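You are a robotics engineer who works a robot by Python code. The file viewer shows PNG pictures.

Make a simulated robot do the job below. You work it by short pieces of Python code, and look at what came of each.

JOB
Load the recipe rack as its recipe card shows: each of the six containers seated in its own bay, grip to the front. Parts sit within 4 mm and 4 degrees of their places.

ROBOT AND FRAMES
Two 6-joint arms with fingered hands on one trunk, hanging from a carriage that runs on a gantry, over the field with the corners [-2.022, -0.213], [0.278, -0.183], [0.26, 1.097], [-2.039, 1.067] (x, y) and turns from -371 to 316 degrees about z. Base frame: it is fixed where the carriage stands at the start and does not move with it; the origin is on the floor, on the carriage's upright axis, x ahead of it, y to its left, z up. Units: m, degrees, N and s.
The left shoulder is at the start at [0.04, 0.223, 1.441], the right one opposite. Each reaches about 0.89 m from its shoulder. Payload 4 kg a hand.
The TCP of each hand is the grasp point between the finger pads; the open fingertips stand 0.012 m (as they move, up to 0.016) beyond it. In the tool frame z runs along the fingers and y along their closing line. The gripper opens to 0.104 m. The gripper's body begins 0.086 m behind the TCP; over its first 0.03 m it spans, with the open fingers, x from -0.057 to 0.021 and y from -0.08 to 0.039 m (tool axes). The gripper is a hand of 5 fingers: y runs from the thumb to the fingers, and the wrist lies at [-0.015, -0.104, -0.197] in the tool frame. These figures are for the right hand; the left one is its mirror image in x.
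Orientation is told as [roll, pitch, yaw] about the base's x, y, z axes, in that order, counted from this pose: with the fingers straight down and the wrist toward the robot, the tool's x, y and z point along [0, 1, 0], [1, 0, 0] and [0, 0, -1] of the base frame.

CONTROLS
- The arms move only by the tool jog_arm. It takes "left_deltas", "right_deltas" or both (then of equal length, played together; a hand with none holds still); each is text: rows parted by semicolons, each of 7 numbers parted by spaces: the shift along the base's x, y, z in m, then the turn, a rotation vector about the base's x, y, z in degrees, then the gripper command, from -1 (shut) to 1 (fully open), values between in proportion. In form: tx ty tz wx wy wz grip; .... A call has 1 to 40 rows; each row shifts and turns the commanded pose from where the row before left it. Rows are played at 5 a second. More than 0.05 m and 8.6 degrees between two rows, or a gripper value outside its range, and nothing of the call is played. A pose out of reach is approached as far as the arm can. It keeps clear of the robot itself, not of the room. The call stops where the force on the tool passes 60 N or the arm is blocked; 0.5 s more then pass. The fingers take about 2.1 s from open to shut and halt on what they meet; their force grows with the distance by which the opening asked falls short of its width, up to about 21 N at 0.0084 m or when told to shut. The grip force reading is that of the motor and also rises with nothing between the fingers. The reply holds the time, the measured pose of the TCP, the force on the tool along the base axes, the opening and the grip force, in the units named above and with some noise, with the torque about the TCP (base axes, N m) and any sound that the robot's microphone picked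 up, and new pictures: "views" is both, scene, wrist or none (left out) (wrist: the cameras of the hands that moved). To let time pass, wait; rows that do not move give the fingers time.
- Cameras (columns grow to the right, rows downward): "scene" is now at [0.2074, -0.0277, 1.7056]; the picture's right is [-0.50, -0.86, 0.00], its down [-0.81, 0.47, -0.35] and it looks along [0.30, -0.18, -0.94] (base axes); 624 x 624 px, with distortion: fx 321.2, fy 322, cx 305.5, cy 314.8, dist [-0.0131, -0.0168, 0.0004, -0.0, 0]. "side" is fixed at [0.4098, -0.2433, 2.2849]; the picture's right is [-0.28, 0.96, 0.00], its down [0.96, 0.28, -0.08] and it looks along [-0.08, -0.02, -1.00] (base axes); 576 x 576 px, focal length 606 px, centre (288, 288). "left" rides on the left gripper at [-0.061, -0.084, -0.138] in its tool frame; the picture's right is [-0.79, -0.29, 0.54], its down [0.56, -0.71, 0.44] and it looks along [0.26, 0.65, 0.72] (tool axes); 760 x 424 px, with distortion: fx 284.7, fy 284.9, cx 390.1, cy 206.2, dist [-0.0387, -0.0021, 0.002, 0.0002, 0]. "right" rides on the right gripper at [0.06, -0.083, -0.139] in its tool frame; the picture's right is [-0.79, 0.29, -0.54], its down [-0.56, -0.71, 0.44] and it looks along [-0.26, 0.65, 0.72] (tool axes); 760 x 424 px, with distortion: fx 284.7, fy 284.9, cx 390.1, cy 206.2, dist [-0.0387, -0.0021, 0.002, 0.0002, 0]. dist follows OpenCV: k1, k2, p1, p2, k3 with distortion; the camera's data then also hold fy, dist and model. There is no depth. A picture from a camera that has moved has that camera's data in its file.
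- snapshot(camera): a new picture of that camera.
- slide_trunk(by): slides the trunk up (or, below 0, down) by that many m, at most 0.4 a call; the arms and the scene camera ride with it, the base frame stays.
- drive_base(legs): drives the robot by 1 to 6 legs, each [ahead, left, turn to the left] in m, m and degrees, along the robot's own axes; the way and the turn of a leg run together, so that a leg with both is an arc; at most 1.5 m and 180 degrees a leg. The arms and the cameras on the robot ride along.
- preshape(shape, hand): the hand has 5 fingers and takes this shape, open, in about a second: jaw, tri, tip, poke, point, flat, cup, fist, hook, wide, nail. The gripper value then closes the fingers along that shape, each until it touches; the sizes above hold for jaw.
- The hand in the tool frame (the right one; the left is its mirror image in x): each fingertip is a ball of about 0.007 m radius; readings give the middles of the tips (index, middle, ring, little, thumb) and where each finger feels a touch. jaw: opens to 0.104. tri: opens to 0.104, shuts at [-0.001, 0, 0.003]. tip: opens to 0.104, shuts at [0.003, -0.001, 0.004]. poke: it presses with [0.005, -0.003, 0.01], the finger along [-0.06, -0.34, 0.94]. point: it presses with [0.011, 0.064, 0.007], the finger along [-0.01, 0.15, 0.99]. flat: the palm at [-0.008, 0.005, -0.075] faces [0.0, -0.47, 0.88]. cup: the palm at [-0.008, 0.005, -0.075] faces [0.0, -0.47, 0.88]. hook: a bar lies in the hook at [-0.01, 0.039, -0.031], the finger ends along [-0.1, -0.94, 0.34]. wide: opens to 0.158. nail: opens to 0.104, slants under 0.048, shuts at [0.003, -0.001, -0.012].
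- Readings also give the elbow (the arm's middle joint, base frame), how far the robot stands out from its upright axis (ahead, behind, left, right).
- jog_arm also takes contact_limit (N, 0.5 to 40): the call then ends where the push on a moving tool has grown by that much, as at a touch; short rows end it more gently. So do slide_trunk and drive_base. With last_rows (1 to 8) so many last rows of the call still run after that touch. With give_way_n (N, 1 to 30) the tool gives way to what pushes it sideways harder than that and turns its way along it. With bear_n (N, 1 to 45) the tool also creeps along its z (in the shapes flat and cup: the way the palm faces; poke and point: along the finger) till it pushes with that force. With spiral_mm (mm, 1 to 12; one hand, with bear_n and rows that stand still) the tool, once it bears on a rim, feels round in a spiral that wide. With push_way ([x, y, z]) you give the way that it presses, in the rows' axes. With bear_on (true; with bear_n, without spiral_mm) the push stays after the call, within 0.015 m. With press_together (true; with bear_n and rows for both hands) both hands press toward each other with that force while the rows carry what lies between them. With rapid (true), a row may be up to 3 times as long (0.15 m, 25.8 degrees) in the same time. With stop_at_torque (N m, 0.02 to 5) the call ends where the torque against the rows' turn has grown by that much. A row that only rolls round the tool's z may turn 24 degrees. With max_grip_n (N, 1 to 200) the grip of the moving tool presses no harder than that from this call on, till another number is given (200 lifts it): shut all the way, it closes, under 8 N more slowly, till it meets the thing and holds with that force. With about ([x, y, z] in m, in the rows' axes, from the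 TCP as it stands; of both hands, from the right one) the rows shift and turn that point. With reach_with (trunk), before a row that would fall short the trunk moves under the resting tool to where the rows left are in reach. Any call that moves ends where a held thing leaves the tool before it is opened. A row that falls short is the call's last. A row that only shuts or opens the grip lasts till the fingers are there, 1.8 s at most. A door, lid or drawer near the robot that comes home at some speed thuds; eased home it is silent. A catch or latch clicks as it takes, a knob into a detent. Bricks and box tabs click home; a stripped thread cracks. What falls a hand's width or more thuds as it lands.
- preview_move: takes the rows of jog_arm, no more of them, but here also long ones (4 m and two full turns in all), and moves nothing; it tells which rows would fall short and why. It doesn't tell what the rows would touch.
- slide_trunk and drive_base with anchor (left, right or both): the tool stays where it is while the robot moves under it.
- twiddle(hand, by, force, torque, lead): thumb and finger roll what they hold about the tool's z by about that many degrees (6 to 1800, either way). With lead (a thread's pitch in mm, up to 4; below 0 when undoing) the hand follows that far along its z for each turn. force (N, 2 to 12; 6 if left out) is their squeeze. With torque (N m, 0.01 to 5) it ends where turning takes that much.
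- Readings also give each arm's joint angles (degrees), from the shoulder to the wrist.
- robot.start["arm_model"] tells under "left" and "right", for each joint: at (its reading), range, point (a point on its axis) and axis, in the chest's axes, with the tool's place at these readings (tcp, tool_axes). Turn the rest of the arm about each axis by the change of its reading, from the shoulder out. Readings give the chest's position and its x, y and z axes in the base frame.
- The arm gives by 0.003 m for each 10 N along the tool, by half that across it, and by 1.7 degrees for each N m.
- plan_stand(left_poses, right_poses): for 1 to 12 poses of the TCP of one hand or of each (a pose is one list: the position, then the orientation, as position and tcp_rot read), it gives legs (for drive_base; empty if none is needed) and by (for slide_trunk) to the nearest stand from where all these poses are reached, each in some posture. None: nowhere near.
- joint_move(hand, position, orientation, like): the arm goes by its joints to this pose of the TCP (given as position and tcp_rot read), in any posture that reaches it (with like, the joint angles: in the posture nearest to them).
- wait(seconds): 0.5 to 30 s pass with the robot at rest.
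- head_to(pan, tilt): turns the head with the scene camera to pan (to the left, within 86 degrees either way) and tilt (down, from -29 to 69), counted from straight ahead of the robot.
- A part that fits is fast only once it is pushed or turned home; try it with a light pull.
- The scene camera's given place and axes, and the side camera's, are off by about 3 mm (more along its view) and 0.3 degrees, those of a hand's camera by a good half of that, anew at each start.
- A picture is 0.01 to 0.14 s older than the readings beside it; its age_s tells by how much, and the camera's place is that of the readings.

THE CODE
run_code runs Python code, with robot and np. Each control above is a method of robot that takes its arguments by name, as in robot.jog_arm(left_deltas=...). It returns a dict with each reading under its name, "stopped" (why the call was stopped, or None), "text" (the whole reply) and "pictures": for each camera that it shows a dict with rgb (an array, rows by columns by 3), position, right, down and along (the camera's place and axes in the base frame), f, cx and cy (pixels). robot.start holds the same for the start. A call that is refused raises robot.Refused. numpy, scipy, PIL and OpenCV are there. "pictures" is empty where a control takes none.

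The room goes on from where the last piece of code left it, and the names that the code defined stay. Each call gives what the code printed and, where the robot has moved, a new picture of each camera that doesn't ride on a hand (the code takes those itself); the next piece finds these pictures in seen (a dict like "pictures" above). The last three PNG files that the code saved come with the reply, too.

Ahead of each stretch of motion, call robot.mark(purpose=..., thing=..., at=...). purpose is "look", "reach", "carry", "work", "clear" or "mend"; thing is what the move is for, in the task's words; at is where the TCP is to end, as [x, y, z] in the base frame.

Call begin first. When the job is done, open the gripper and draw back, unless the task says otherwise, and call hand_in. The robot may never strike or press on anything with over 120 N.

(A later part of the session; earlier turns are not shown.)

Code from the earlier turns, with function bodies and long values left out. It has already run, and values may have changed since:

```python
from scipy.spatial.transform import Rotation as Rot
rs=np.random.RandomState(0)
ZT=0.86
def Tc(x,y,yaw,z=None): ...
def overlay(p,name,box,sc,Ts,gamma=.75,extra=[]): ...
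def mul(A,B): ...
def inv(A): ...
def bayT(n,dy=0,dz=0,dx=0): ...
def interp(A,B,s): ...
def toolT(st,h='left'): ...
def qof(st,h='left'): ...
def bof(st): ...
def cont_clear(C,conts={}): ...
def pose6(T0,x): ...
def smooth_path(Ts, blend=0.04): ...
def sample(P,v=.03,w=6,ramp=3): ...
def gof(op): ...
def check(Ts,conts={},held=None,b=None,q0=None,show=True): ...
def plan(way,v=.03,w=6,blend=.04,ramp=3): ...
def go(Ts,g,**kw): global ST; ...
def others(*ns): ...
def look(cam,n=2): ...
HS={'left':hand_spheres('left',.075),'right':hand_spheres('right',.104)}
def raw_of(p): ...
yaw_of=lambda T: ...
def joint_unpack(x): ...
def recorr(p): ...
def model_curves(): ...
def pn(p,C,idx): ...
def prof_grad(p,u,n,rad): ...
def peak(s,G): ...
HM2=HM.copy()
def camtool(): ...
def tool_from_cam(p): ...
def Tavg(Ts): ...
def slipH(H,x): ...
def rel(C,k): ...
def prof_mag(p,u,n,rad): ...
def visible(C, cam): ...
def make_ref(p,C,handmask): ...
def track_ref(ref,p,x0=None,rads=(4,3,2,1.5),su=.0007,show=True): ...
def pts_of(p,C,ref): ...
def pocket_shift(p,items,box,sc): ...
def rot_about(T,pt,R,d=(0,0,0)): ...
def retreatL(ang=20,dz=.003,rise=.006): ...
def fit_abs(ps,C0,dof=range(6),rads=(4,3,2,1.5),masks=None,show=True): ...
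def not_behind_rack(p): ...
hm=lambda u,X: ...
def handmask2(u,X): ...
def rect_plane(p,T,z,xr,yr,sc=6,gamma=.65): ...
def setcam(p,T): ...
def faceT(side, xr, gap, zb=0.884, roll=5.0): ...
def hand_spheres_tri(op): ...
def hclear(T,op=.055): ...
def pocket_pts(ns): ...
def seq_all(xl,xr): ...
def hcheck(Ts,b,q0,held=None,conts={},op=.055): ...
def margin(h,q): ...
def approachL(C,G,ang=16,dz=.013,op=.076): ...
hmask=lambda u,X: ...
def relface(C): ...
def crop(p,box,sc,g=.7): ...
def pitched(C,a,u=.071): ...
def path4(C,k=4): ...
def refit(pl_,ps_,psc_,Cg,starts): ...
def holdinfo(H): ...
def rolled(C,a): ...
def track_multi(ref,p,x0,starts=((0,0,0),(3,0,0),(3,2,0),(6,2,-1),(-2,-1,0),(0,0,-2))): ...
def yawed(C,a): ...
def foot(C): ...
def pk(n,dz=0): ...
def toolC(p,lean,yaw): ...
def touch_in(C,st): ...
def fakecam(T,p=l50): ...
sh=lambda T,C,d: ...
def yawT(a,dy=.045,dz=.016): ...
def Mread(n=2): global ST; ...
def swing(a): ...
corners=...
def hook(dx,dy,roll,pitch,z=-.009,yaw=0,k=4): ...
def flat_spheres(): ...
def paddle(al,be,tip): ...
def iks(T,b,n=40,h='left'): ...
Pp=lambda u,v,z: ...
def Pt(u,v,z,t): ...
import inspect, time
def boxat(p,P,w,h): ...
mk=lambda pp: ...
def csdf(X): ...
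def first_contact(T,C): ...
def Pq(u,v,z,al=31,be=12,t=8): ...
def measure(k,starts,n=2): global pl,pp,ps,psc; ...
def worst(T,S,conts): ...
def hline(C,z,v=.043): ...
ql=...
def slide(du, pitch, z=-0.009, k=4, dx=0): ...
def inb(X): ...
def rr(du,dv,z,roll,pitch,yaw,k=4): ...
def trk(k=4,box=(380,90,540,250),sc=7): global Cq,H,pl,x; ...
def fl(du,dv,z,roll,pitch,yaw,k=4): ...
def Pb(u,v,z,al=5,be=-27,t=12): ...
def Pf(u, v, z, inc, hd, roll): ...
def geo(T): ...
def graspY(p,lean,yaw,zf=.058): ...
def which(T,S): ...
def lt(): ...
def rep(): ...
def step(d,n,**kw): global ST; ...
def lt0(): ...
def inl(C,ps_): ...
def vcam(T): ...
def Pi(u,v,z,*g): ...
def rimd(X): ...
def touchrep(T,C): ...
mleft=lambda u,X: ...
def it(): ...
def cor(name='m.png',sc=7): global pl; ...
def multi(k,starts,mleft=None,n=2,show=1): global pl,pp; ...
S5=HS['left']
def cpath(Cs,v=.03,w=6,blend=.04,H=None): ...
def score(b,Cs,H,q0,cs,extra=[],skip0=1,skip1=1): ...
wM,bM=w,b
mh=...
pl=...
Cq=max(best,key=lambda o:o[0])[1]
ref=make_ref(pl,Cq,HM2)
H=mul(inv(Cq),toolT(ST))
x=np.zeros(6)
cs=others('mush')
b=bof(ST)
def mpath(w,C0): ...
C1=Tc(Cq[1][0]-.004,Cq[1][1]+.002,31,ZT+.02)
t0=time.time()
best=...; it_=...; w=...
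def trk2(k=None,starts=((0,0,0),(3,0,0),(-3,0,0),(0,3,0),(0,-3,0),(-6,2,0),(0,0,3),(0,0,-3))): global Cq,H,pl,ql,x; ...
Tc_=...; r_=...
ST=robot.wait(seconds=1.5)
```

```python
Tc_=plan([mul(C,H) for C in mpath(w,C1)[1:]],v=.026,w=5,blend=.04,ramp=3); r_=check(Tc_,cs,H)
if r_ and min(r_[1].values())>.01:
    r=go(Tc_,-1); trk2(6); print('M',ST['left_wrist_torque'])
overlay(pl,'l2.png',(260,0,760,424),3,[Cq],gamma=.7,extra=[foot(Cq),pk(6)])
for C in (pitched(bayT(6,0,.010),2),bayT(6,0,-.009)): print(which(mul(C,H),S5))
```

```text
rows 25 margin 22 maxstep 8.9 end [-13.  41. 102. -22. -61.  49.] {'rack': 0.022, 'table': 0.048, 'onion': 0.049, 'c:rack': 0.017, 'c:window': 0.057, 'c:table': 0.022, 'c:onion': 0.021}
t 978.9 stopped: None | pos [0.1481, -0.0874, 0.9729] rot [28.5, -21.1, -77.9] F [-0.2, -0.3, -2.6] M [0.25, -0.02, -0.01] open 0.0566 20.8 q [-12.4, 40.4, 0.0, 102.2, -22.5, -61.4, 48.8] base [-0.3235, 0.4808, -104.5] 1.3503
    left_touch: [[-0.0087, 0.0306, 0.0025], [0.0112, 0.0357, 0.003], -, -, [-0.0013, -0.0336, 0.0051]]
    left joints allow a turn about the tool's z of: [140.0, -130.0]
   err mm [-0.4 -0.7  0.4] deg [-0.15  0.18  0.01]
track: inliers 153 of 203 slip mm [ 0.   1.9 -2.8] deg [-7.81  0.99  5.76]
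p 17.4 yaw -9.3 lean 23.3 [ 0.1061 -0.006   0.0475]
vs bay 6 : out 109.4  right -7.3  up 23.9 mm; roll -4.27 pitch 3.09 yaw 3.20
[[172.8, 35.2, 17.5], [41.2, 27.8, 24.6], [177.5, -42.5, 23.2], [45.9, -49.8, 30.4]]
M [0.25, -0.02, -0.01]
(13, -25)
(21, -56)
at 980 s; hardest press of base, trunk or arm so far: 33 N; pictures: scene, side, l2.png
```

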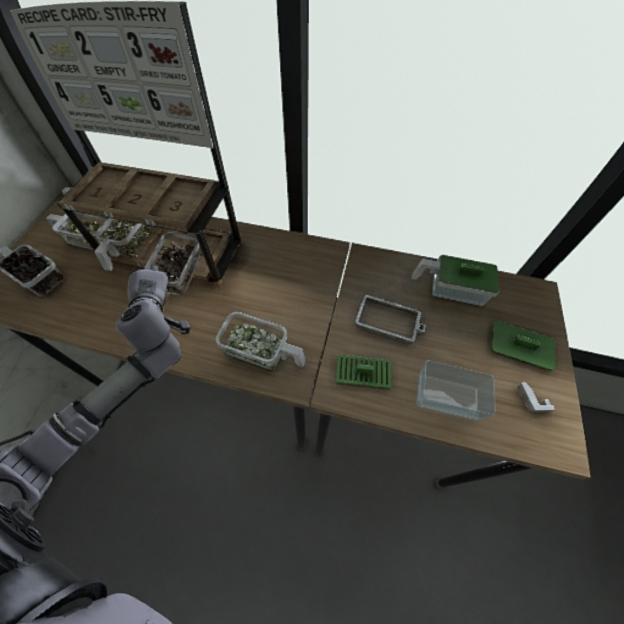

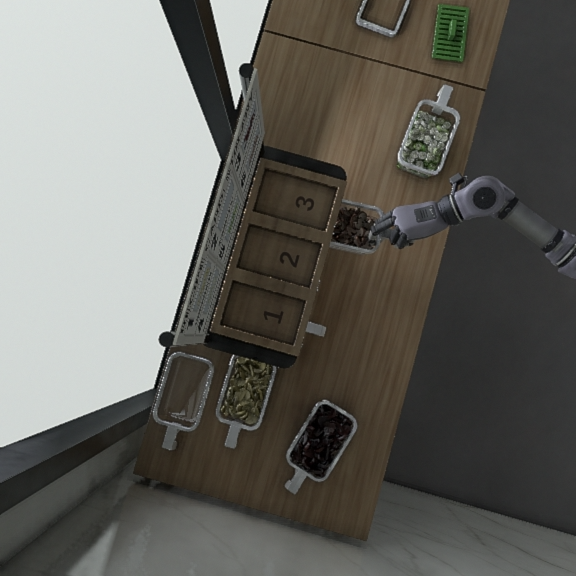

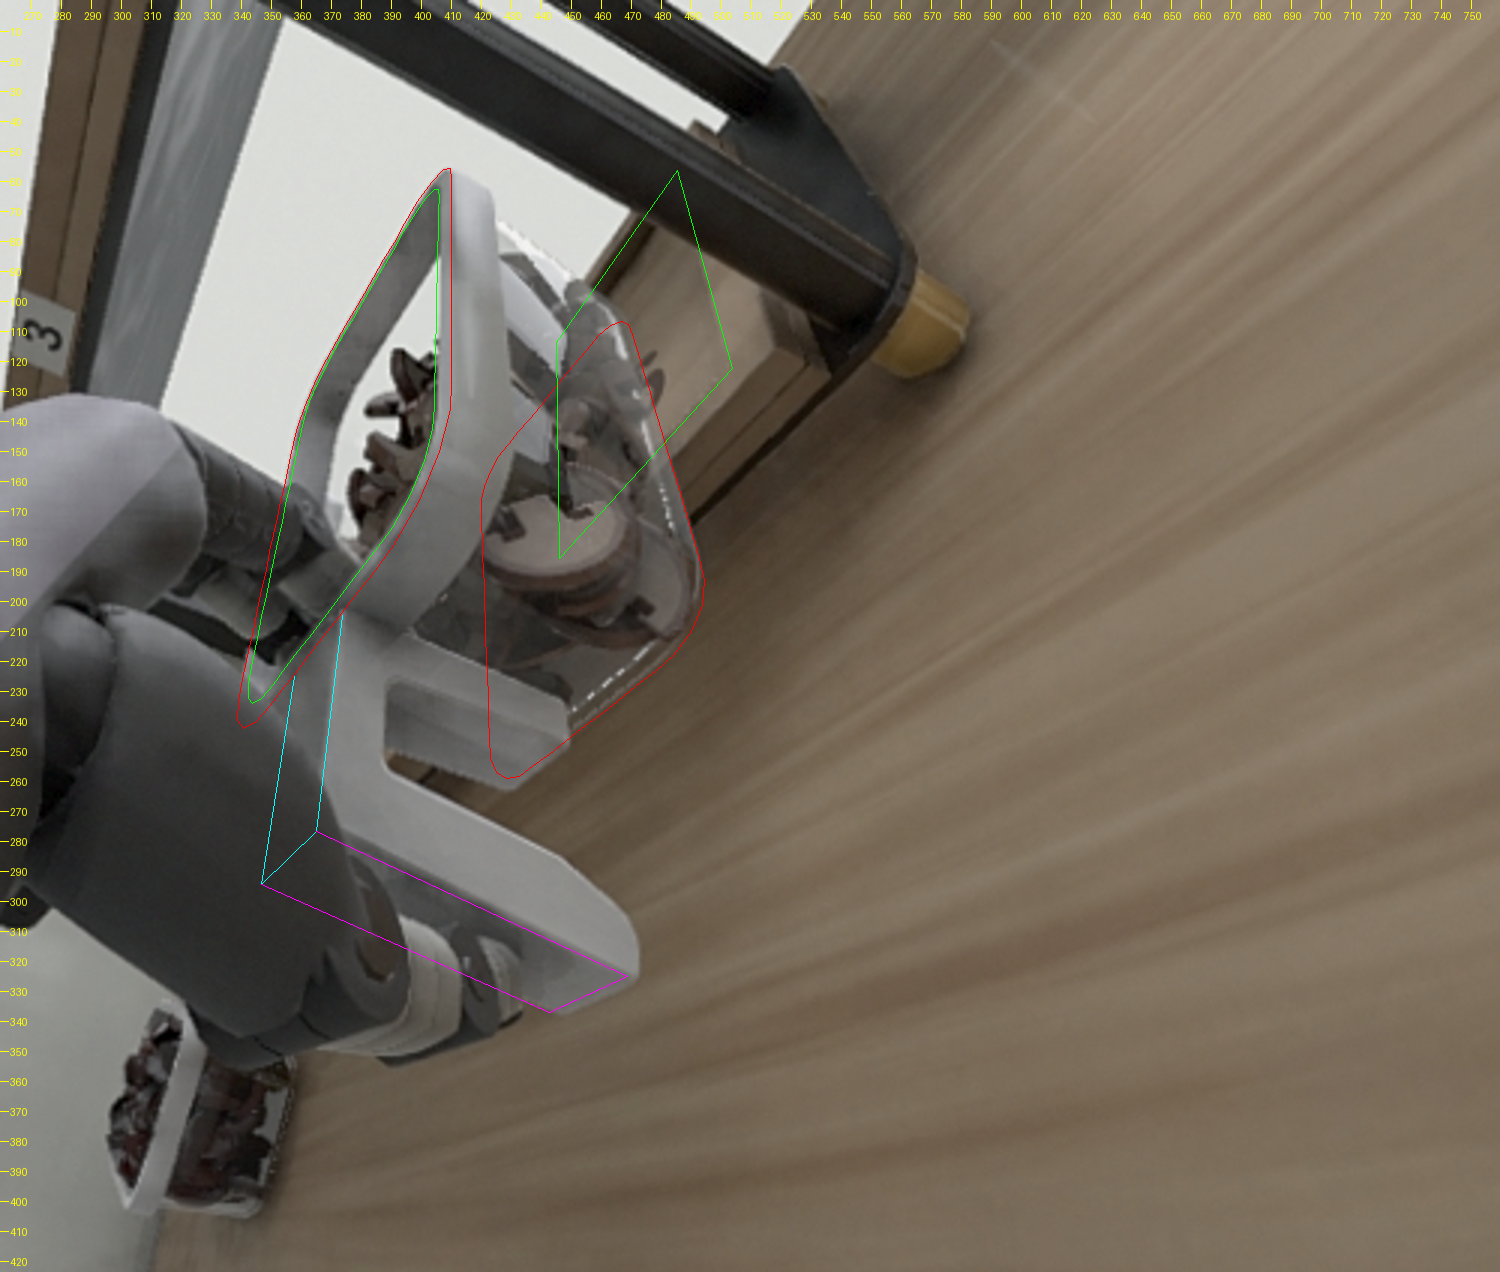

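```python
trk2(6)
print(ST['text'])
```

```text
track: inliers 155 of 203 slip mm [ 0.3  1.4 -2.1] deg [-8.34  0.14  4.9 ]
p 18.0 yaw -10.5 lean 22.6 [ 0.1061 -0.0055  0.0469]
vs bay 6 : out 110.1  right -6.6  up 23.0 mm; roll -4.86 pitch 2.27 yaw 2.33
[[174.3, 34.9, 17.0], [42.5, 29.6, 22.3], [177.7, -42.7, 23.6], [45.9, -48.1, 28.9]]
t: 978.9
left_position: [0.1481, -0.0874, 0.9729]
left_tcp_rot: [28.5, -21.1, -77.9]
left_contact_force: [-0.2, -0.3, -2.6]
left_wrist_torque: [0.25, -0.02, -0.01]
left_opening: 0.0566
left_grip_force: 20.8
left_shape: tri
left_fingertips: [[-0.0092, 0.0346, 0.0038], [0.0094, 0.0396, 0.0036], [0.027, -0.0058, -0.0662], [0.0429, -0.0069, -0.0709], [-0.0007, -0.0382, 0.0028]]
left_touch: [[-0.0087, 0.0306, 0.0025], [0.0112, 0.0357, 0.003], -, -, [-0.0013, -0.0336, 0.0051]]
left_joint angles: [-12.4, 40.4, 0.0, 102.2, -22.5, -61.4, 48.8]
left_elbow: [0.1076, 0.3585, 1.0869]
right_position: [-0.8547, 0.1658, 1.3894]
right_tcp_rot: [-0.4, -0.1, -104.5]
right_contact_force: [-0.6, 0.7, 1.1]
right_wrist_torque: [0.0, -0.03, 0.01]
right_opening: 0.1037
right_grip_force: 0.1
right_shape: jaw
right_fingertips: [[0.011, 0.0577, 0.0027], [-0.01, 0.0592, 0.0038], [-0.0311, 0.0594, -0.0001], [-0.0548, 0.0549, -0.0179], [0.0003, -0.0594, 0.0013]]
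right_joint angles: [14.4, 130.1, 0.0, 117.9, 115.6, -51.9, 27.3]
right_elbow: [-0.7959, 0.5882, 1.5727]
left joints allow a turn about the tool's z of: [140.0, -130.0]
trunk travel left (down, up): [-0.523, 0.277]
robot x, y, heading: [-0.3235, 0.4808, -104.5]
stands out: [0.515, 0.094, 0.634, 0.566]
chest position: [-0.3231, 0.4829, 1.3503]
chest axes: [[-0.247, -0.969, -0.0001], [0.969, -0.247, -0.0001], [0.0001, -0.0001, 1.0]]
head pan, tilt: [30.0, 58.0]
hardest press of base, trunk or arm so far: 33 N
stops so far: 1
at 984 s; hardest press of base, trunk or arm so far: 33 N; pictures: none, as the robot has not moved
```

```python
W1=pitched(bayT(6,.06,.016),2); W2=pitched(bayT(6,0.001,.011),2)
Ts=plan([mul(W1,H),mul(W2,H)],v=.012,w=2,blend=.03,ramp=2)
r_=hcheck(Ts,bof(ST),qof(ST),H,others('mush'),op=.057)
print(len(Ts))
for T in Ts[::2]: 
    C=mul(T,inv(H)); print(cont_clear(C,others('mush')))
```

```text
rows 12 margin 40 maxstep 2.8 end [ 10.  34.  80. -16. -50.  35.] {'rack': 0.014, 'c:rack': 0.011, 'c:table': 0.058}
12
{'rack': 0.019, 'wall': 0.609, 'window': 0.251, 'table': 0.064, 'sprouts': 0.129, 'onion': 0.143, 'tomato': 0.327, 'ginger': 0.274, 'empty': 0.339}
{'rack': 0.018, 'wall': 0.611, 'window': 0.233, 'table': 0.064, 'sprouts': 0.13, 'onion': 0.146, 'tomato': 0.327, 'ginger': 0.276, 'empty': 0.333}
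{'rack': 0.018, 'wall': 0.612, 'window': 0.211, 'table': 0.063, 'sprouts': 0.13, 'onion': 0.153, 'tomato': 0.327, 'ginger': 0.276, 'empty': 0.327}
{'rack': 0.016, 'wall': 0.612, 'window': 0.19, 'table': 0.062, 'sprouts': 0.13, 'onion': 0.161, 'tomato': 0.33, 'ginger': 0.276, 'empty': 0.322}
{'rack': 0.013, 'wall': 0.612, 'window': 0.168, 'table': 0.06, 'sprouts': 0.13, 'onion': 0.171, 'tomato': 0.334, 'ginger': 0.275, 'empty': 0.318}
{'rack': 0.011, 'wall': 0.612, 'window': 0.15, 'table': 0.058, 'sprouts': 0.13, 'onion': 0.181, 'tomato': 0.339, 'ginger': 0.275, 'empty': 0.316}
at 984 s; hardest press of base, trunk or arm so far: 33 N; pictures: none, as the robot has not moved
```

```python
robot.mark(purpose='carry',thing='mushroom container',at=mul(bayT(6,0,-.009),H)[1].round(3).tolist())
go(Ts,-1)
trk2(6)
overlay(pl,'l.png',(0,0,760,424),1.6,[Cq])
```

```text
t 987.2 stopped: None | pos [0.1511, -0.1958, 0.9637] rot [23.6, -20.1, -78.4] F [-0.4, -0.6, -2.7] M [0.21, -0.02, 0.02] open 0.0564 20.6 q [10.5, 33.0, 0.0, 79.6, -16.9, -50.2, 34.4] base [-0.3235, 0.4808, -104.5] 1.3503
    left_touch: [[-0.0079, 0.0311, 0.003], [0.0111, 0.0365, 0.0032], -, -, [-0.0015, -0.0328, 0.0047]]
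    left joints allow a turn about the tool's z of: [120.0, -110.0]
   err mm [-0.3  0.8  0.1] deg [-0.06 -0.17  0.28]
track: inliers 120 of 203 slip mm [-0.2  1.3 -2.7] deg [-9.27  0.53  6.54]
p 17.6 yaw -9.2 lean 21.9 [ 0.1061 -0.0042  0.0482]
vs bay 6 : out 1.5  right -5.1  up 12.8 mm; roll -0.92 pitch 2.35 yaw 1.79
[[66.1, 35.9, 9.5], [-65.7, 31.8, 14.9], [68.6, -42.1, 10.7], [-63.2, -46.2, 16.1]]
at 988 s; hardest press of base, trunk or arm so far: 33 N; pictures: scene, side, l.png
```

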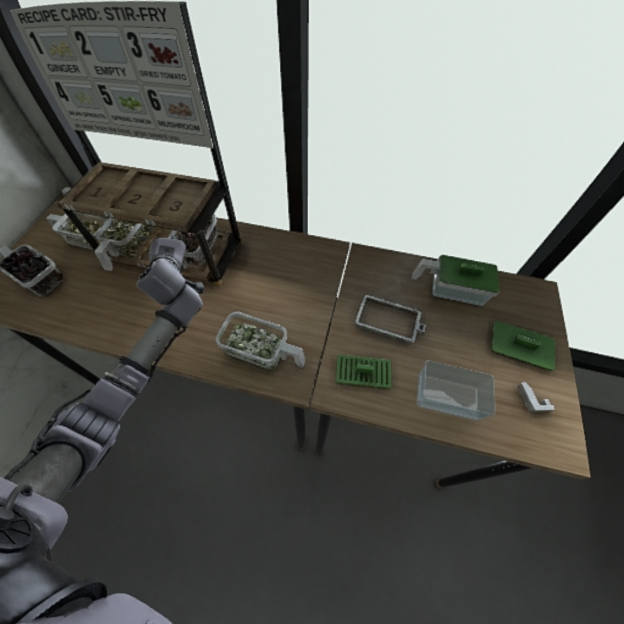

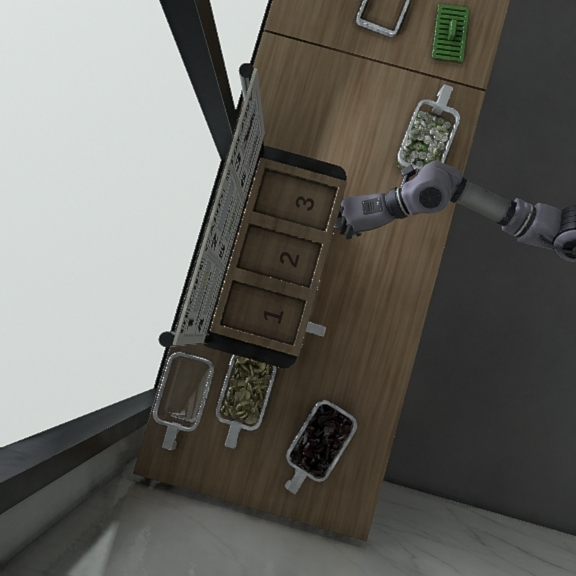

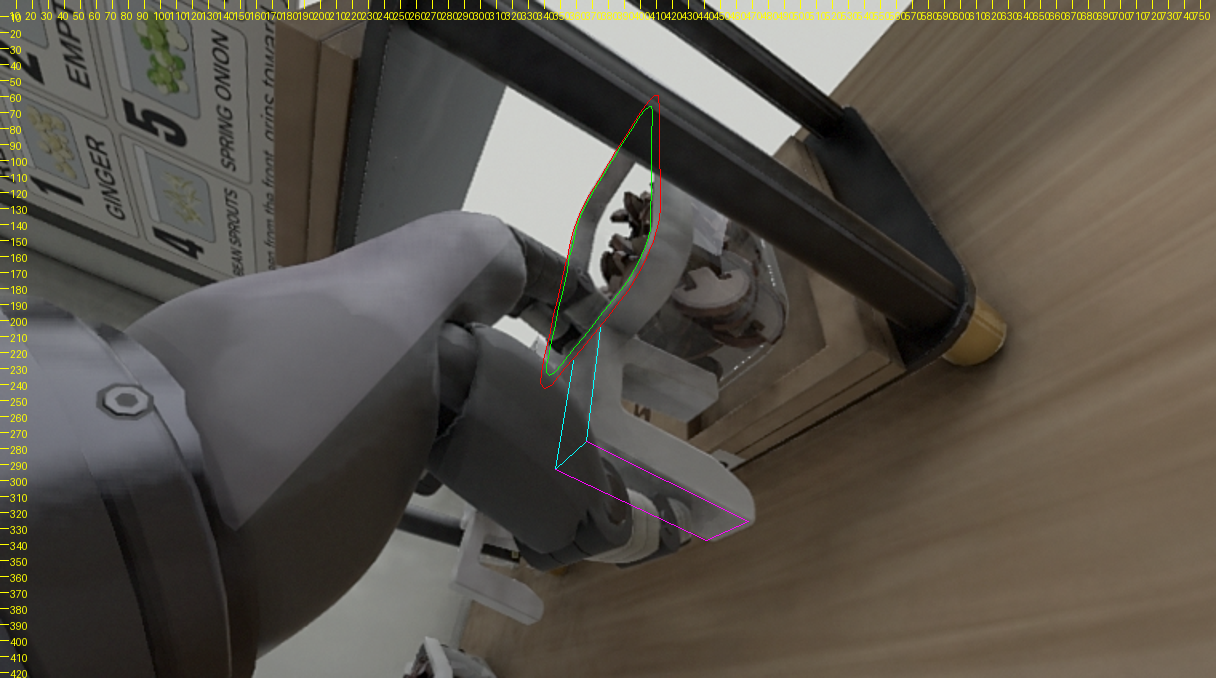

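```python
pl=look('left',3); pp=[pl,look('scene',3),look('side',2)]
ms=mk(pp); m0=ms[0]; ms[0]=lambda u,X: mh(u,X)&m0(u,X)
outs=[]
for d in [(0,0,0,0,0,0),(0,.003,0,0,0,-1.5),(0,-.002,0,0,0,1),(0,0,-.002,1,1,0),(0,0,.002,-1,-1,0)]:
    C0=pose6(Cq,np.r_[d[:3],np.radians(d[3:])])
    C=fit_abs(pp,C0,rads=(4,3,2,1.5),masks=ms,show=False); print(inl(C,pp),end=' '); rel(C,6); outs.append(C)
overlay(pl,'l.png',(300,40,560,360),3.6,[Cq,outs[0]])
overlay(pp[1],'s.png',(130,190,260,310),7,[Cq])
```

```text
238 vs bay 6 : out 1.0  right -2.3  up 13.2 mm; roll -1.11 pitch 2.03 yaw 1.26
215 vs bay 6 : out 2.0  right -5.3  up 12.8 mm; roll -2.20 pitch 1.80 yaw -1.10
236 vs bay 6 : out 1.0  right -2.4  up 13.2 mm; roll -1.18 pitch 1.98 yaw 1.33
238 vs bay 6 : out 1.0  right -2.5  up 13.2 mm; roll -1.17 pitch 2.00 yaw 1.30
239 vs bay 6 : out 1.0  right -2.3  up 13.2 mm; roll -1.10 pitch 2.03 yaw 1.24
at 988 s; hardest press of base, trunk or arm so far: 33 N; pictures: l.png, s.png
```

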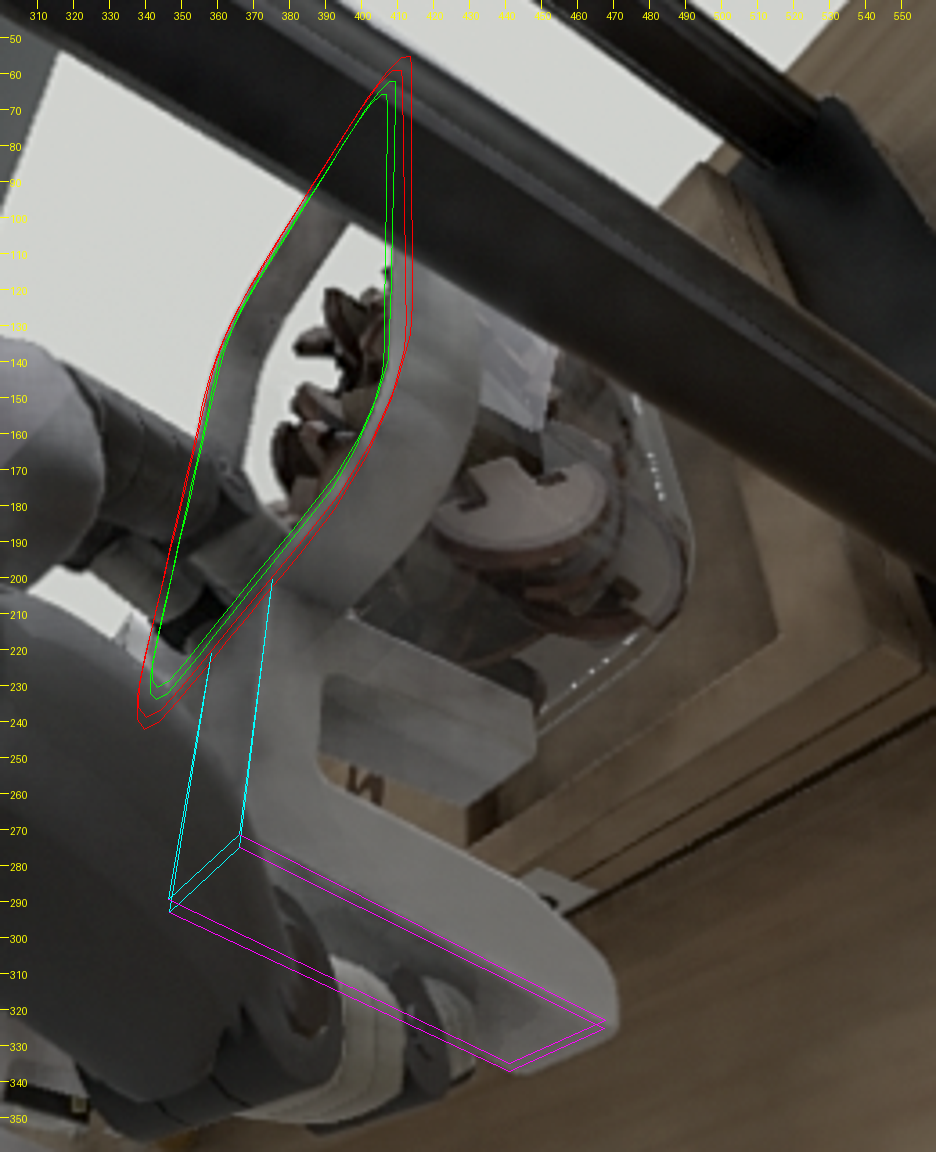

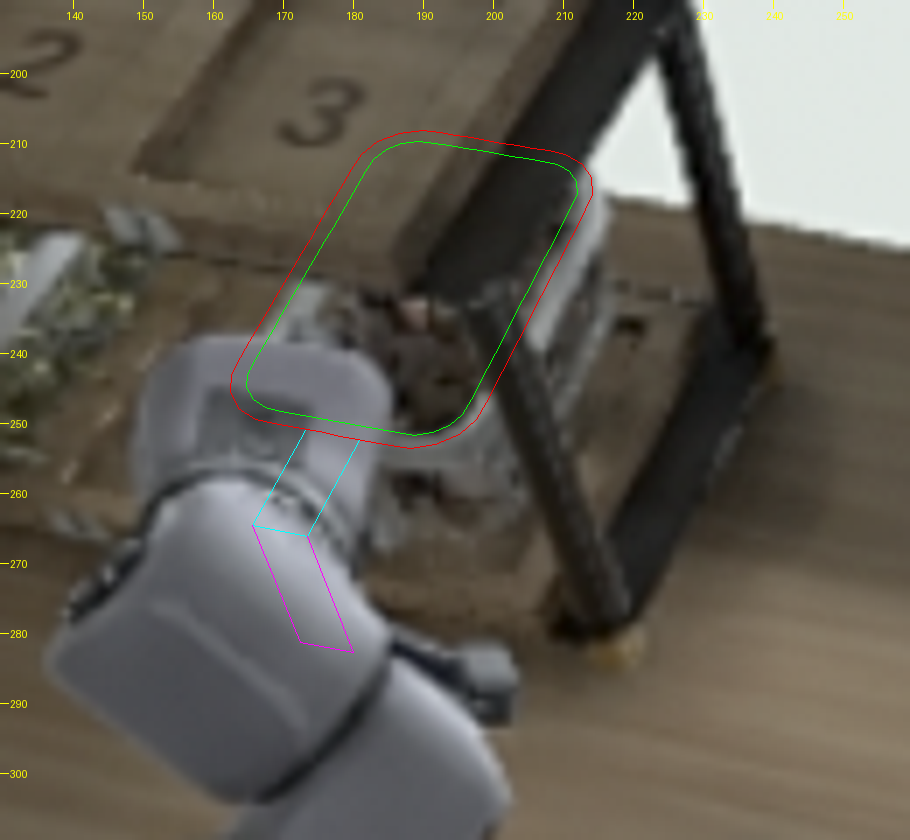

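```python
Ca=outs[-1]
overlay(pl,'l.png',(380,60,560,280),5.4,[],extra=[pk(6),foot(Ca)],gamma=.6)
overlay(pl,'l2.png',(380,60,560,280),5.4,[],extra=[pk(6),foot(Cq)],gamma=.6)
overlay(pl,'l3.png',(380,60,560,280),5.4,[],extra=[],gamma=.6)
```

```text
at 988 s; hardest press of base, trunk or arm so far: 33 N; pictures: l.png, l2.png, l3.png
```

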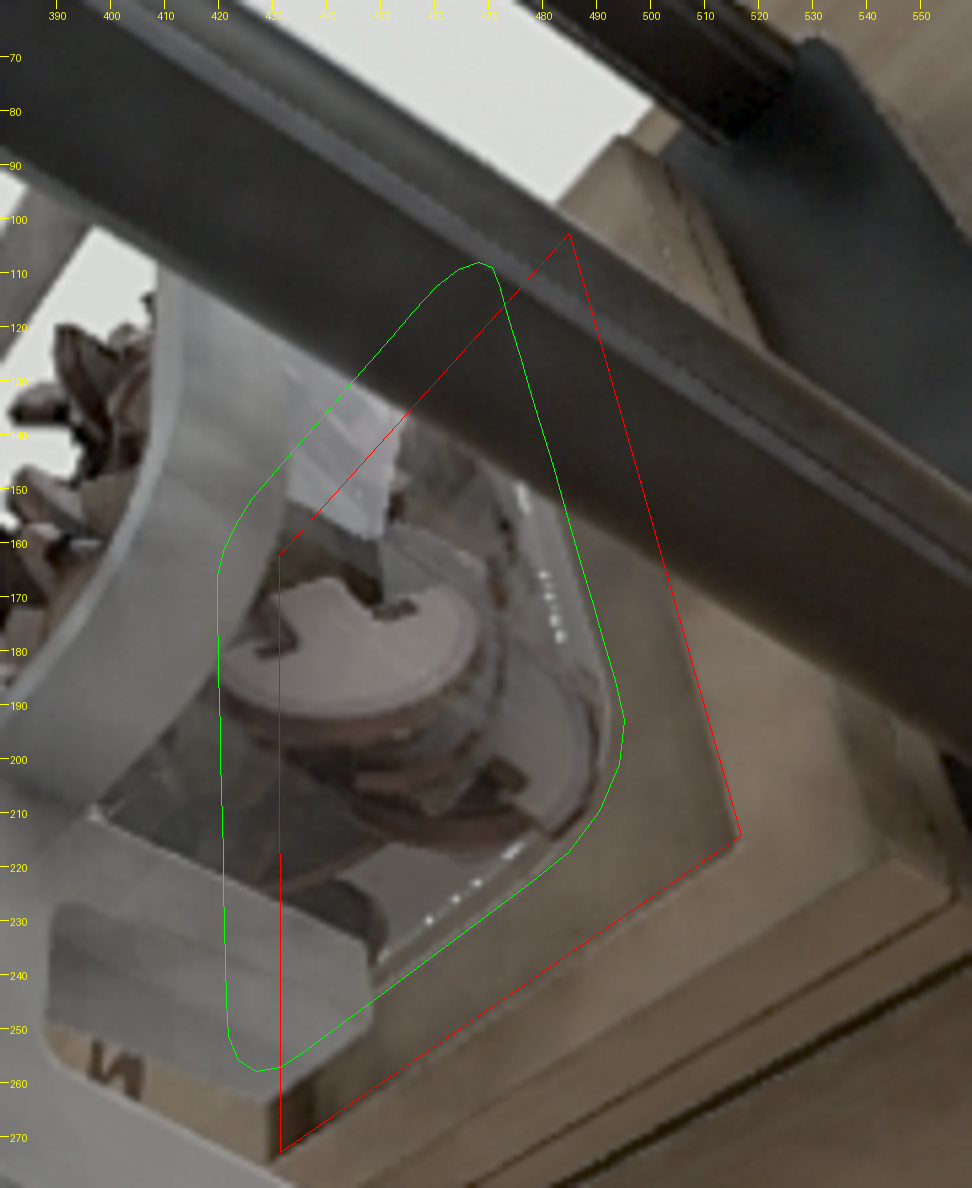

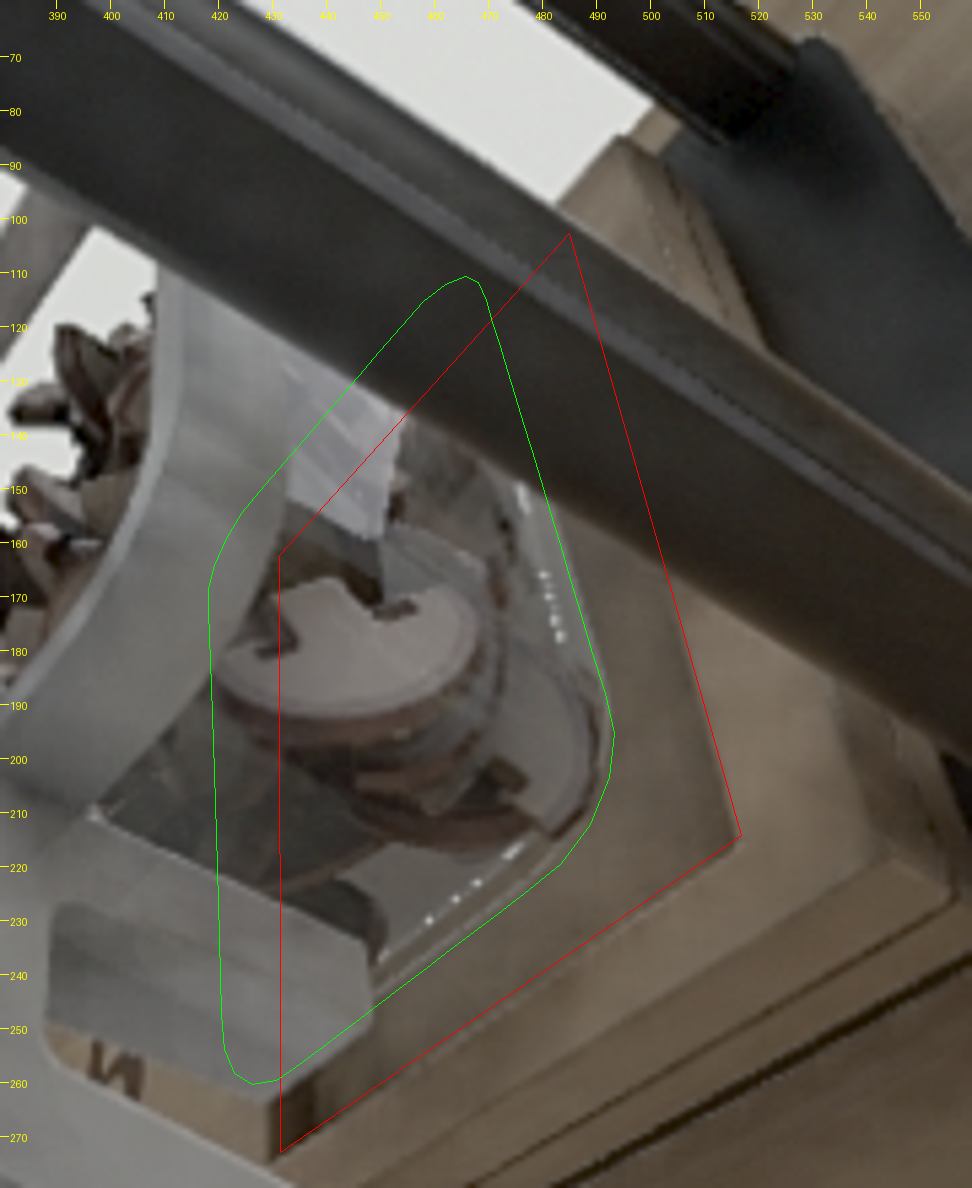

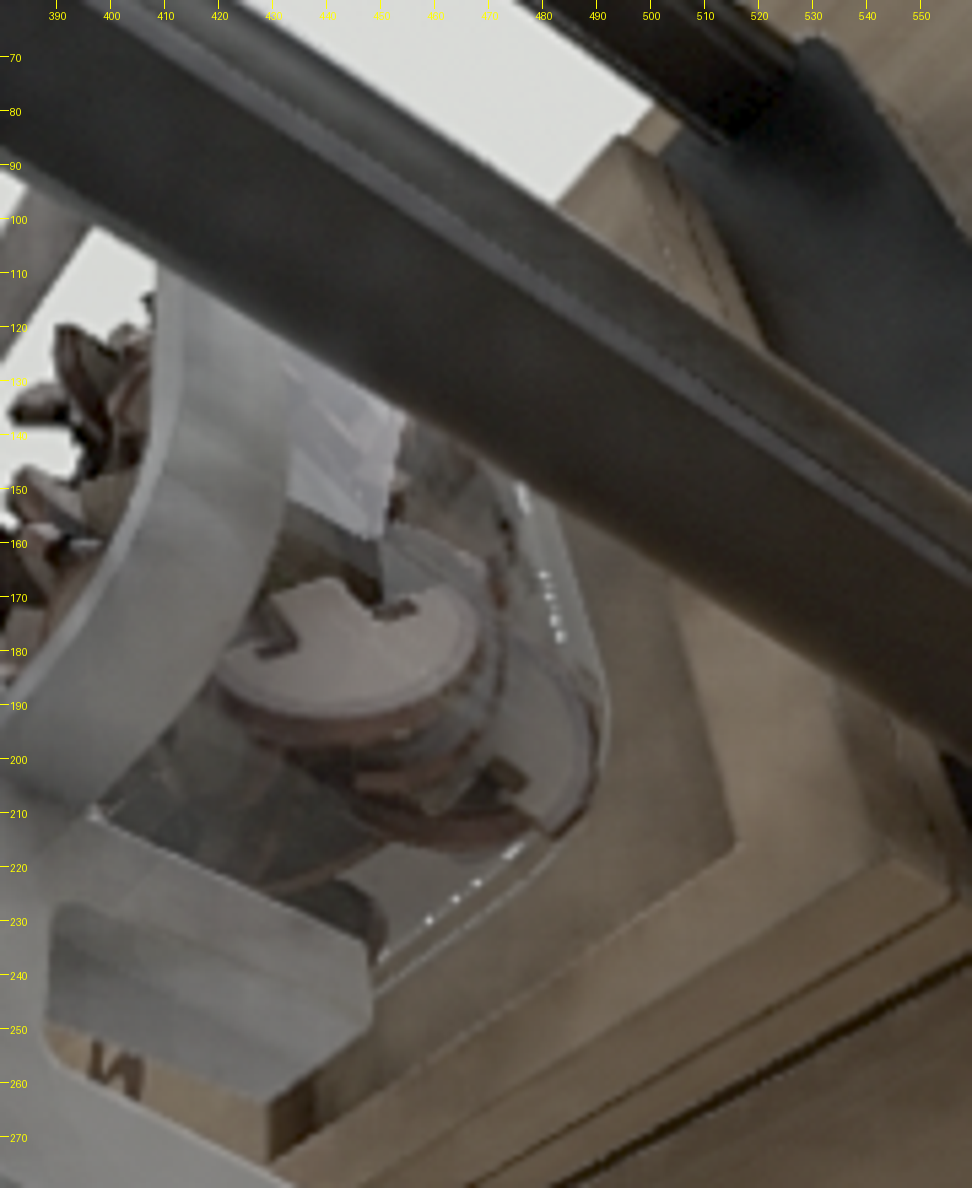

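```python
Cm=interp(Ca,Cq,.3); H=mul(inv(Cm),toolT(ST)); rel(Cm,6)
ref=make_ref(pl,Cm,HM2); x=np.zeros(6); print(len(ref['idx']))
W3=pitched(bayT(6,0,.003),1.2)
Ts=plan([mul(W3,H)],v=.004,w=1,ramp=1)
r_=hcheck(Ts,bof(ST),qof(ST),H,others('mush'),op=.057)
go(Ts,-1,contact_limit=5)
trk2(6)
ms=None
pl=look('left',2); pp=[pl,look('scene',2),look('side',1)]
ms=mk(pp); m0=ms[0]; ms[0]=lambda u,X: mh(u,X)&m0(u,X)
Ca=fit_abs(pp,Cq,rads=(4,3,2,1.5),masks=ms,show=False); print(inl(Ca,pp),end=' '); rel(Ca,6)
overlay(pl,'l.png',(340,60,560,300),4.4,[Cq],extra=[pk(6),foot(Cq)],gamma=.6)
```

```text
vs bay 6 : out 1.1  right -3.1  up 13.1 mm; roll -1.04 pitch 2.13 yaw 1.41
177
rows 4 margin 39 maxstep 0.9 end [ 10.  34.  79. -14. -49.  33.] {'rack': 0.015, 'table': 0.074, 'c:rack': 0.003, 'c:table': 0.05}
t 988.9 stopped: None | pos [0.153, -0.1966, 0.9576] rot [22.7, -18.8, -79.6] F [0.5, 1.2, -3.7] M [0.22, -0.01, -0.01] open 0.0563 21.8 q [10.7, 33.5, 0.0, 78.8, -13.7, -49.0, 32.3] base [-0.3235, 0.4809, -104.5] 1.3503
    left_touch: [[-0.0074, 0.0307, 0.0031], [0.011, 0.0357, 0.0031], -, -, [-0.0009, -0.0331, 0.0047]]
    left joints allow a turn about the tool's z of: [120.0, -110.0]
   err mm [1.5 1.1 0.8] deg [ 0.21  0.01 -0.07]
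track: inliers 165 of 177 slip mm [0.1 0.3 0.2] deg [-0.16 -0.   -0.1 ]
p 17.8 yaw -9.6 lean 21.6 [ 0.1078 -0.0073  0.0472]
vs bay 6 : out 0.0  right 0.2  up 5.3 mm; roll -0.14 pitch 1.02 yaw -0.03
[[66.0, 39.2, 4.0], [-66.0, 39.2, 6.3], [66.0, -38.8, 4.2], [-66.0, -38.8, 6.5]]
234 vs bay 6 : out -1.3  right -0.3  up 5.0 mm; roll -0.69 pitch 0.83 yaw -0.34
at 989 s; hardest press of base, trunk or arm so far: 33 N; pictures: scene, side, l.png
```

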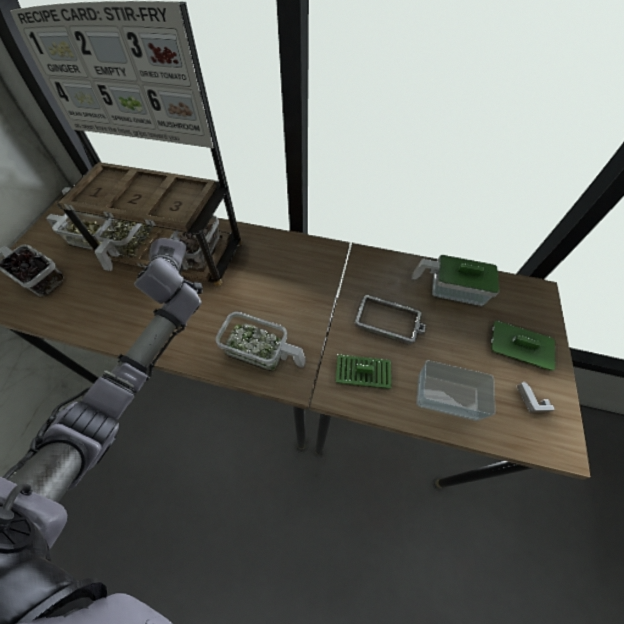

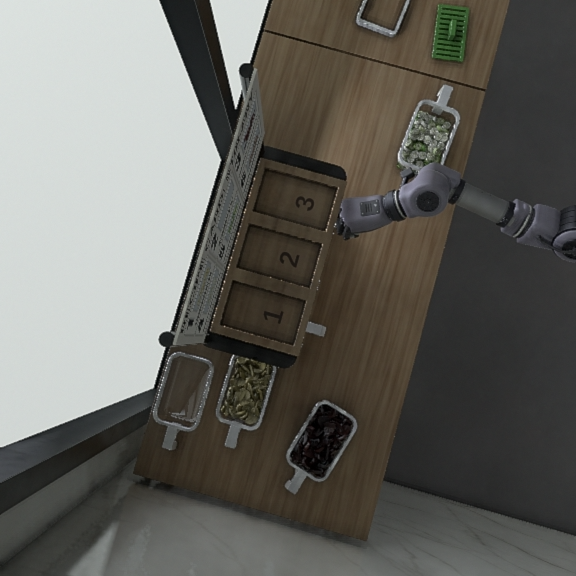

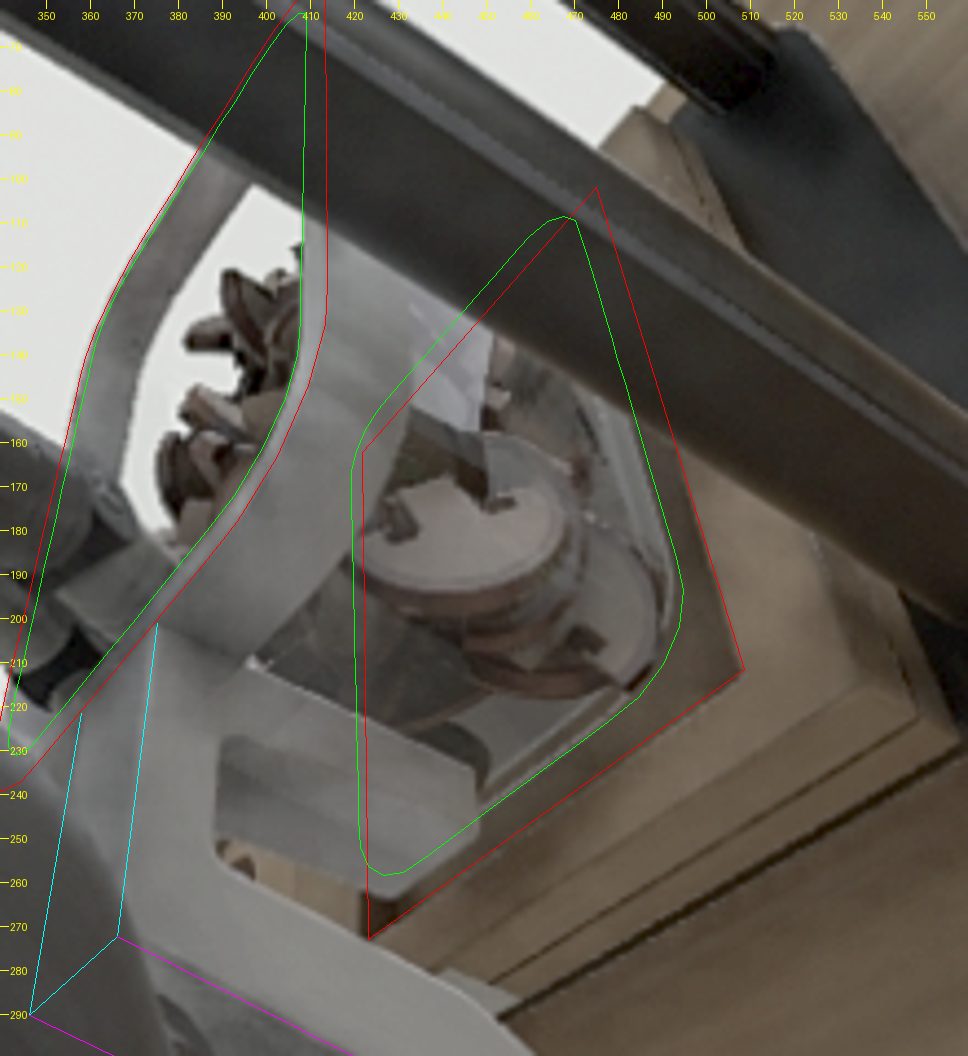

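```python
W4=pitched(bayT(6,0.0003,-.0105),0.)
Ts=plan([mul(W4,H)],v=.003,w=1,ramp=1)
r_=hcheck(Ts,bof(ST),qof(ST),H,others('mush'),op=.057)
go(Ts,-1,contact_limit=5)
trk2(6)
pl=look('left',2); pp=[pl,look('scene',2),look('side',1)]
ms=mk(pp); m0=ms[0]; ms[0]=lambda u,X: mh(u,X)&m0(u,X)
Ca=fit_abs(pp,Cq,rads=(4,3,2,1.5),masks=ms,show=False); print(inl(Ca,pp),end=' '); rel(Ca,6); print(corners(Ca,6))
overlay(pl,'l.png',(340,60,560,300),4.4,[Cq],extra=[pk(6)],gamma=.6)
```

```text
rows 6 margin 38 maxstep 0.5 end [ 11.  33.  77. -14. -48.  32.] {'rack': 0.019, 'table': 0.061, 'onion': 0.075, 'c:rack': -0.009, 'c:table': 0.037}
t 990.3 stopped: None | pos [0.1531, -0.2, 0.944] rot [22.8, -18.2, -79.6] F [-0.5, -0.5, -0.1] M [0.1, -0.03, -0.02] open 0.0562 21.0 q [11.3, 32.5, 0.0, 76.4, -14.7, -47.6, 32.1] base [-0.3235, 0.4808, -104.5] 1.3503
    left_touch: [[-0.0085, 0.0313, 0.003], [0.0108, 0.0362, 0.0035], -, -, [-0.0018, -0.0326, 0.0052]]
    left joints allow a turn about the tool's z of: [110.0, -100.0]
   err mm [-0.1 -2.9  0.3] deg [-0.41 -0.14 -0.  ]
track: inliers 158 of 177 slip mm [0.1 0.2 0.5] deg [ 0.35  0.42 -0.22]
p 17.3 yaw -9.7 lean 22.3 [ 0.1055 -0.0077  0.0461]
vs bay 6 : out -1.0  right 1.3  up -7.2 mm; roll 0.37 pitch 1.02 yaw -0.21
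[[65.1, 40.1, -8.1], [-66.8, 40.6, -5.7], [64.8, -37.9, -8.6], [-67.1, -37.4, -6.2]]
244 vs bay 6 : out -1.2  right 1.4  up -7.0 mm; roll 0.21 pitch 1.02 yaw 0.04
[[64.8, 40.4, -8.1], [-67.2, 40.3, -5.7], [64.8, -37.6, -8.4], [-67.1, -37.7, -6.0]]
at 991 s; hardest press of base, trunk or arm so far: 33 N; pictures: scene, side, l.png
```

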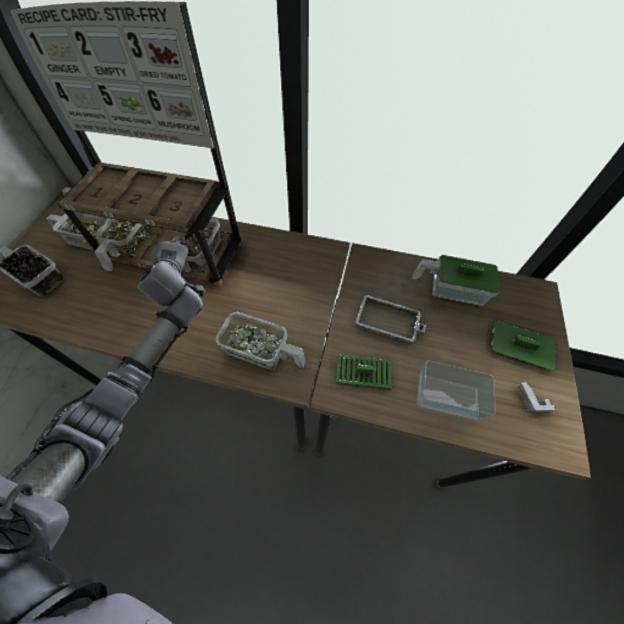

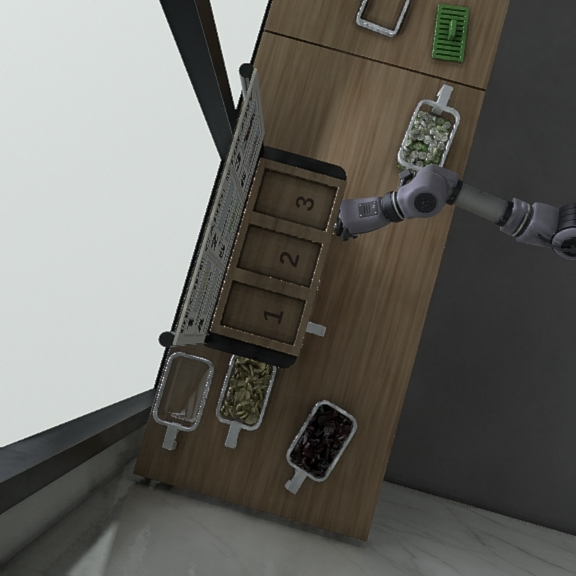

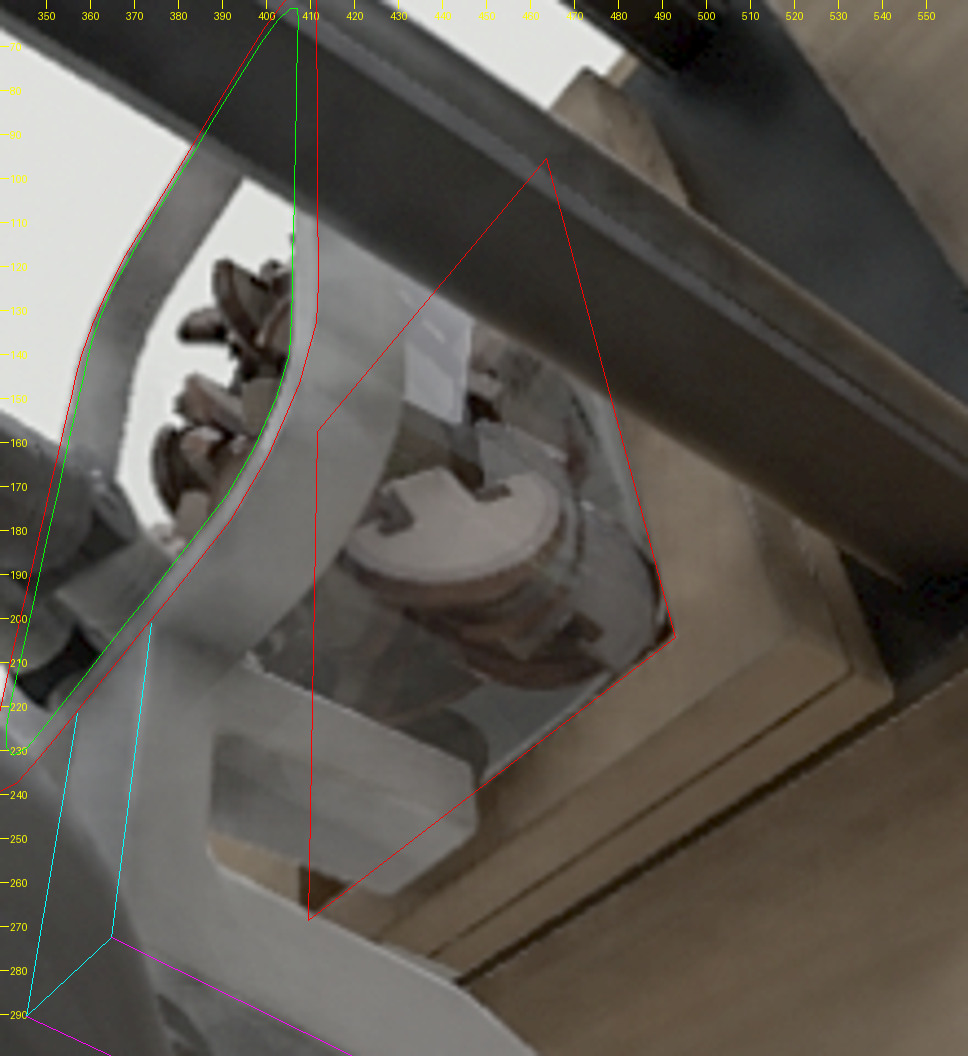

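```python
robot.mark(purpose='clear',thing='mushroom container',at=(toolT(ST)[1]+[0,.06,.03]).round(3).tolist())
T=toolT(ST)
go([T]*4,gof(.074))
print(ST['left_fingertips'])
pl=look('left',2); pp=[pl,look('scene',2),look('side',1)]
ms=mk(pp); m0=ms[0]; ms[0]=lambda u,X: mh(u,X)&m0(u,X)
for C0 in (Ca,bayT(6,0,-.009)):
    Ca=fit_abs(pp,C0,rads=(4,3,2,1.5),masks=ms,show=False); print(inl(Ca,pp),end=' '); rel(Ca,6); print(corners(Ca,6))
overlay(pl,'l.png',(300,40,560,360),3.2,[Ca],extra=[pk(6)],gamma=.6)
```

```text
t 994.5 stopped: None | pos [0.153, -0.1996, 0.9442] rot [22.8, -18.2, -79.6] F [0.4, 0.0, 0.0] M [-0.05, 0.01, 0.01] open 0.0753 0.1 q [11.3, 32.5, 0.0, 76.5, -14.6, -47.7, 32.1] base [-0.3235, 0.4809, -104.5] 1.3503
    left_mean force: [-0.08, -0.12, 0.03]
    right_mean force: [0.07, -0.08, -0.04]
    left joints allow a turn about the tool's z of: [110.0, -110.0]
   err mm [-0.1  0.4  0.2] deg [0. 0. 0.]
[[-0.0109, 0.0442, 0.0035], [0.0095, 0.0436, 0.0051], [0.0258, -0.0063, -0.0543], [0.0421, -0.0086, -0.0619], [0.0, -0.0461, 0.0027]]
261 vs bay 6 : out -0.1  right 2.2  up -7.2 mm; roll 0.26 pitch -0.08 yaw -0.08
[[65.9, 41.1, -6.9], [-66.1, 41.3, -7.1], [65.8, -36.9, -7.2], [-66.2, -36.7, -7.4]]
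260 vs bay 6 : out -0.0  right 2.2  up -7.1 mm; roll 0.24 pitch -0.10 yaw -0.02
[[66.0, 41.2, -6.9], [-66.0, 41.2, -7.1], [66.0, -36.8, -7.2], [-66.0, -36.8, -7.4]]
at 995 s; hardest press of base, trunk or arm so far: 33 N; pictures: scene, side, l.png
```

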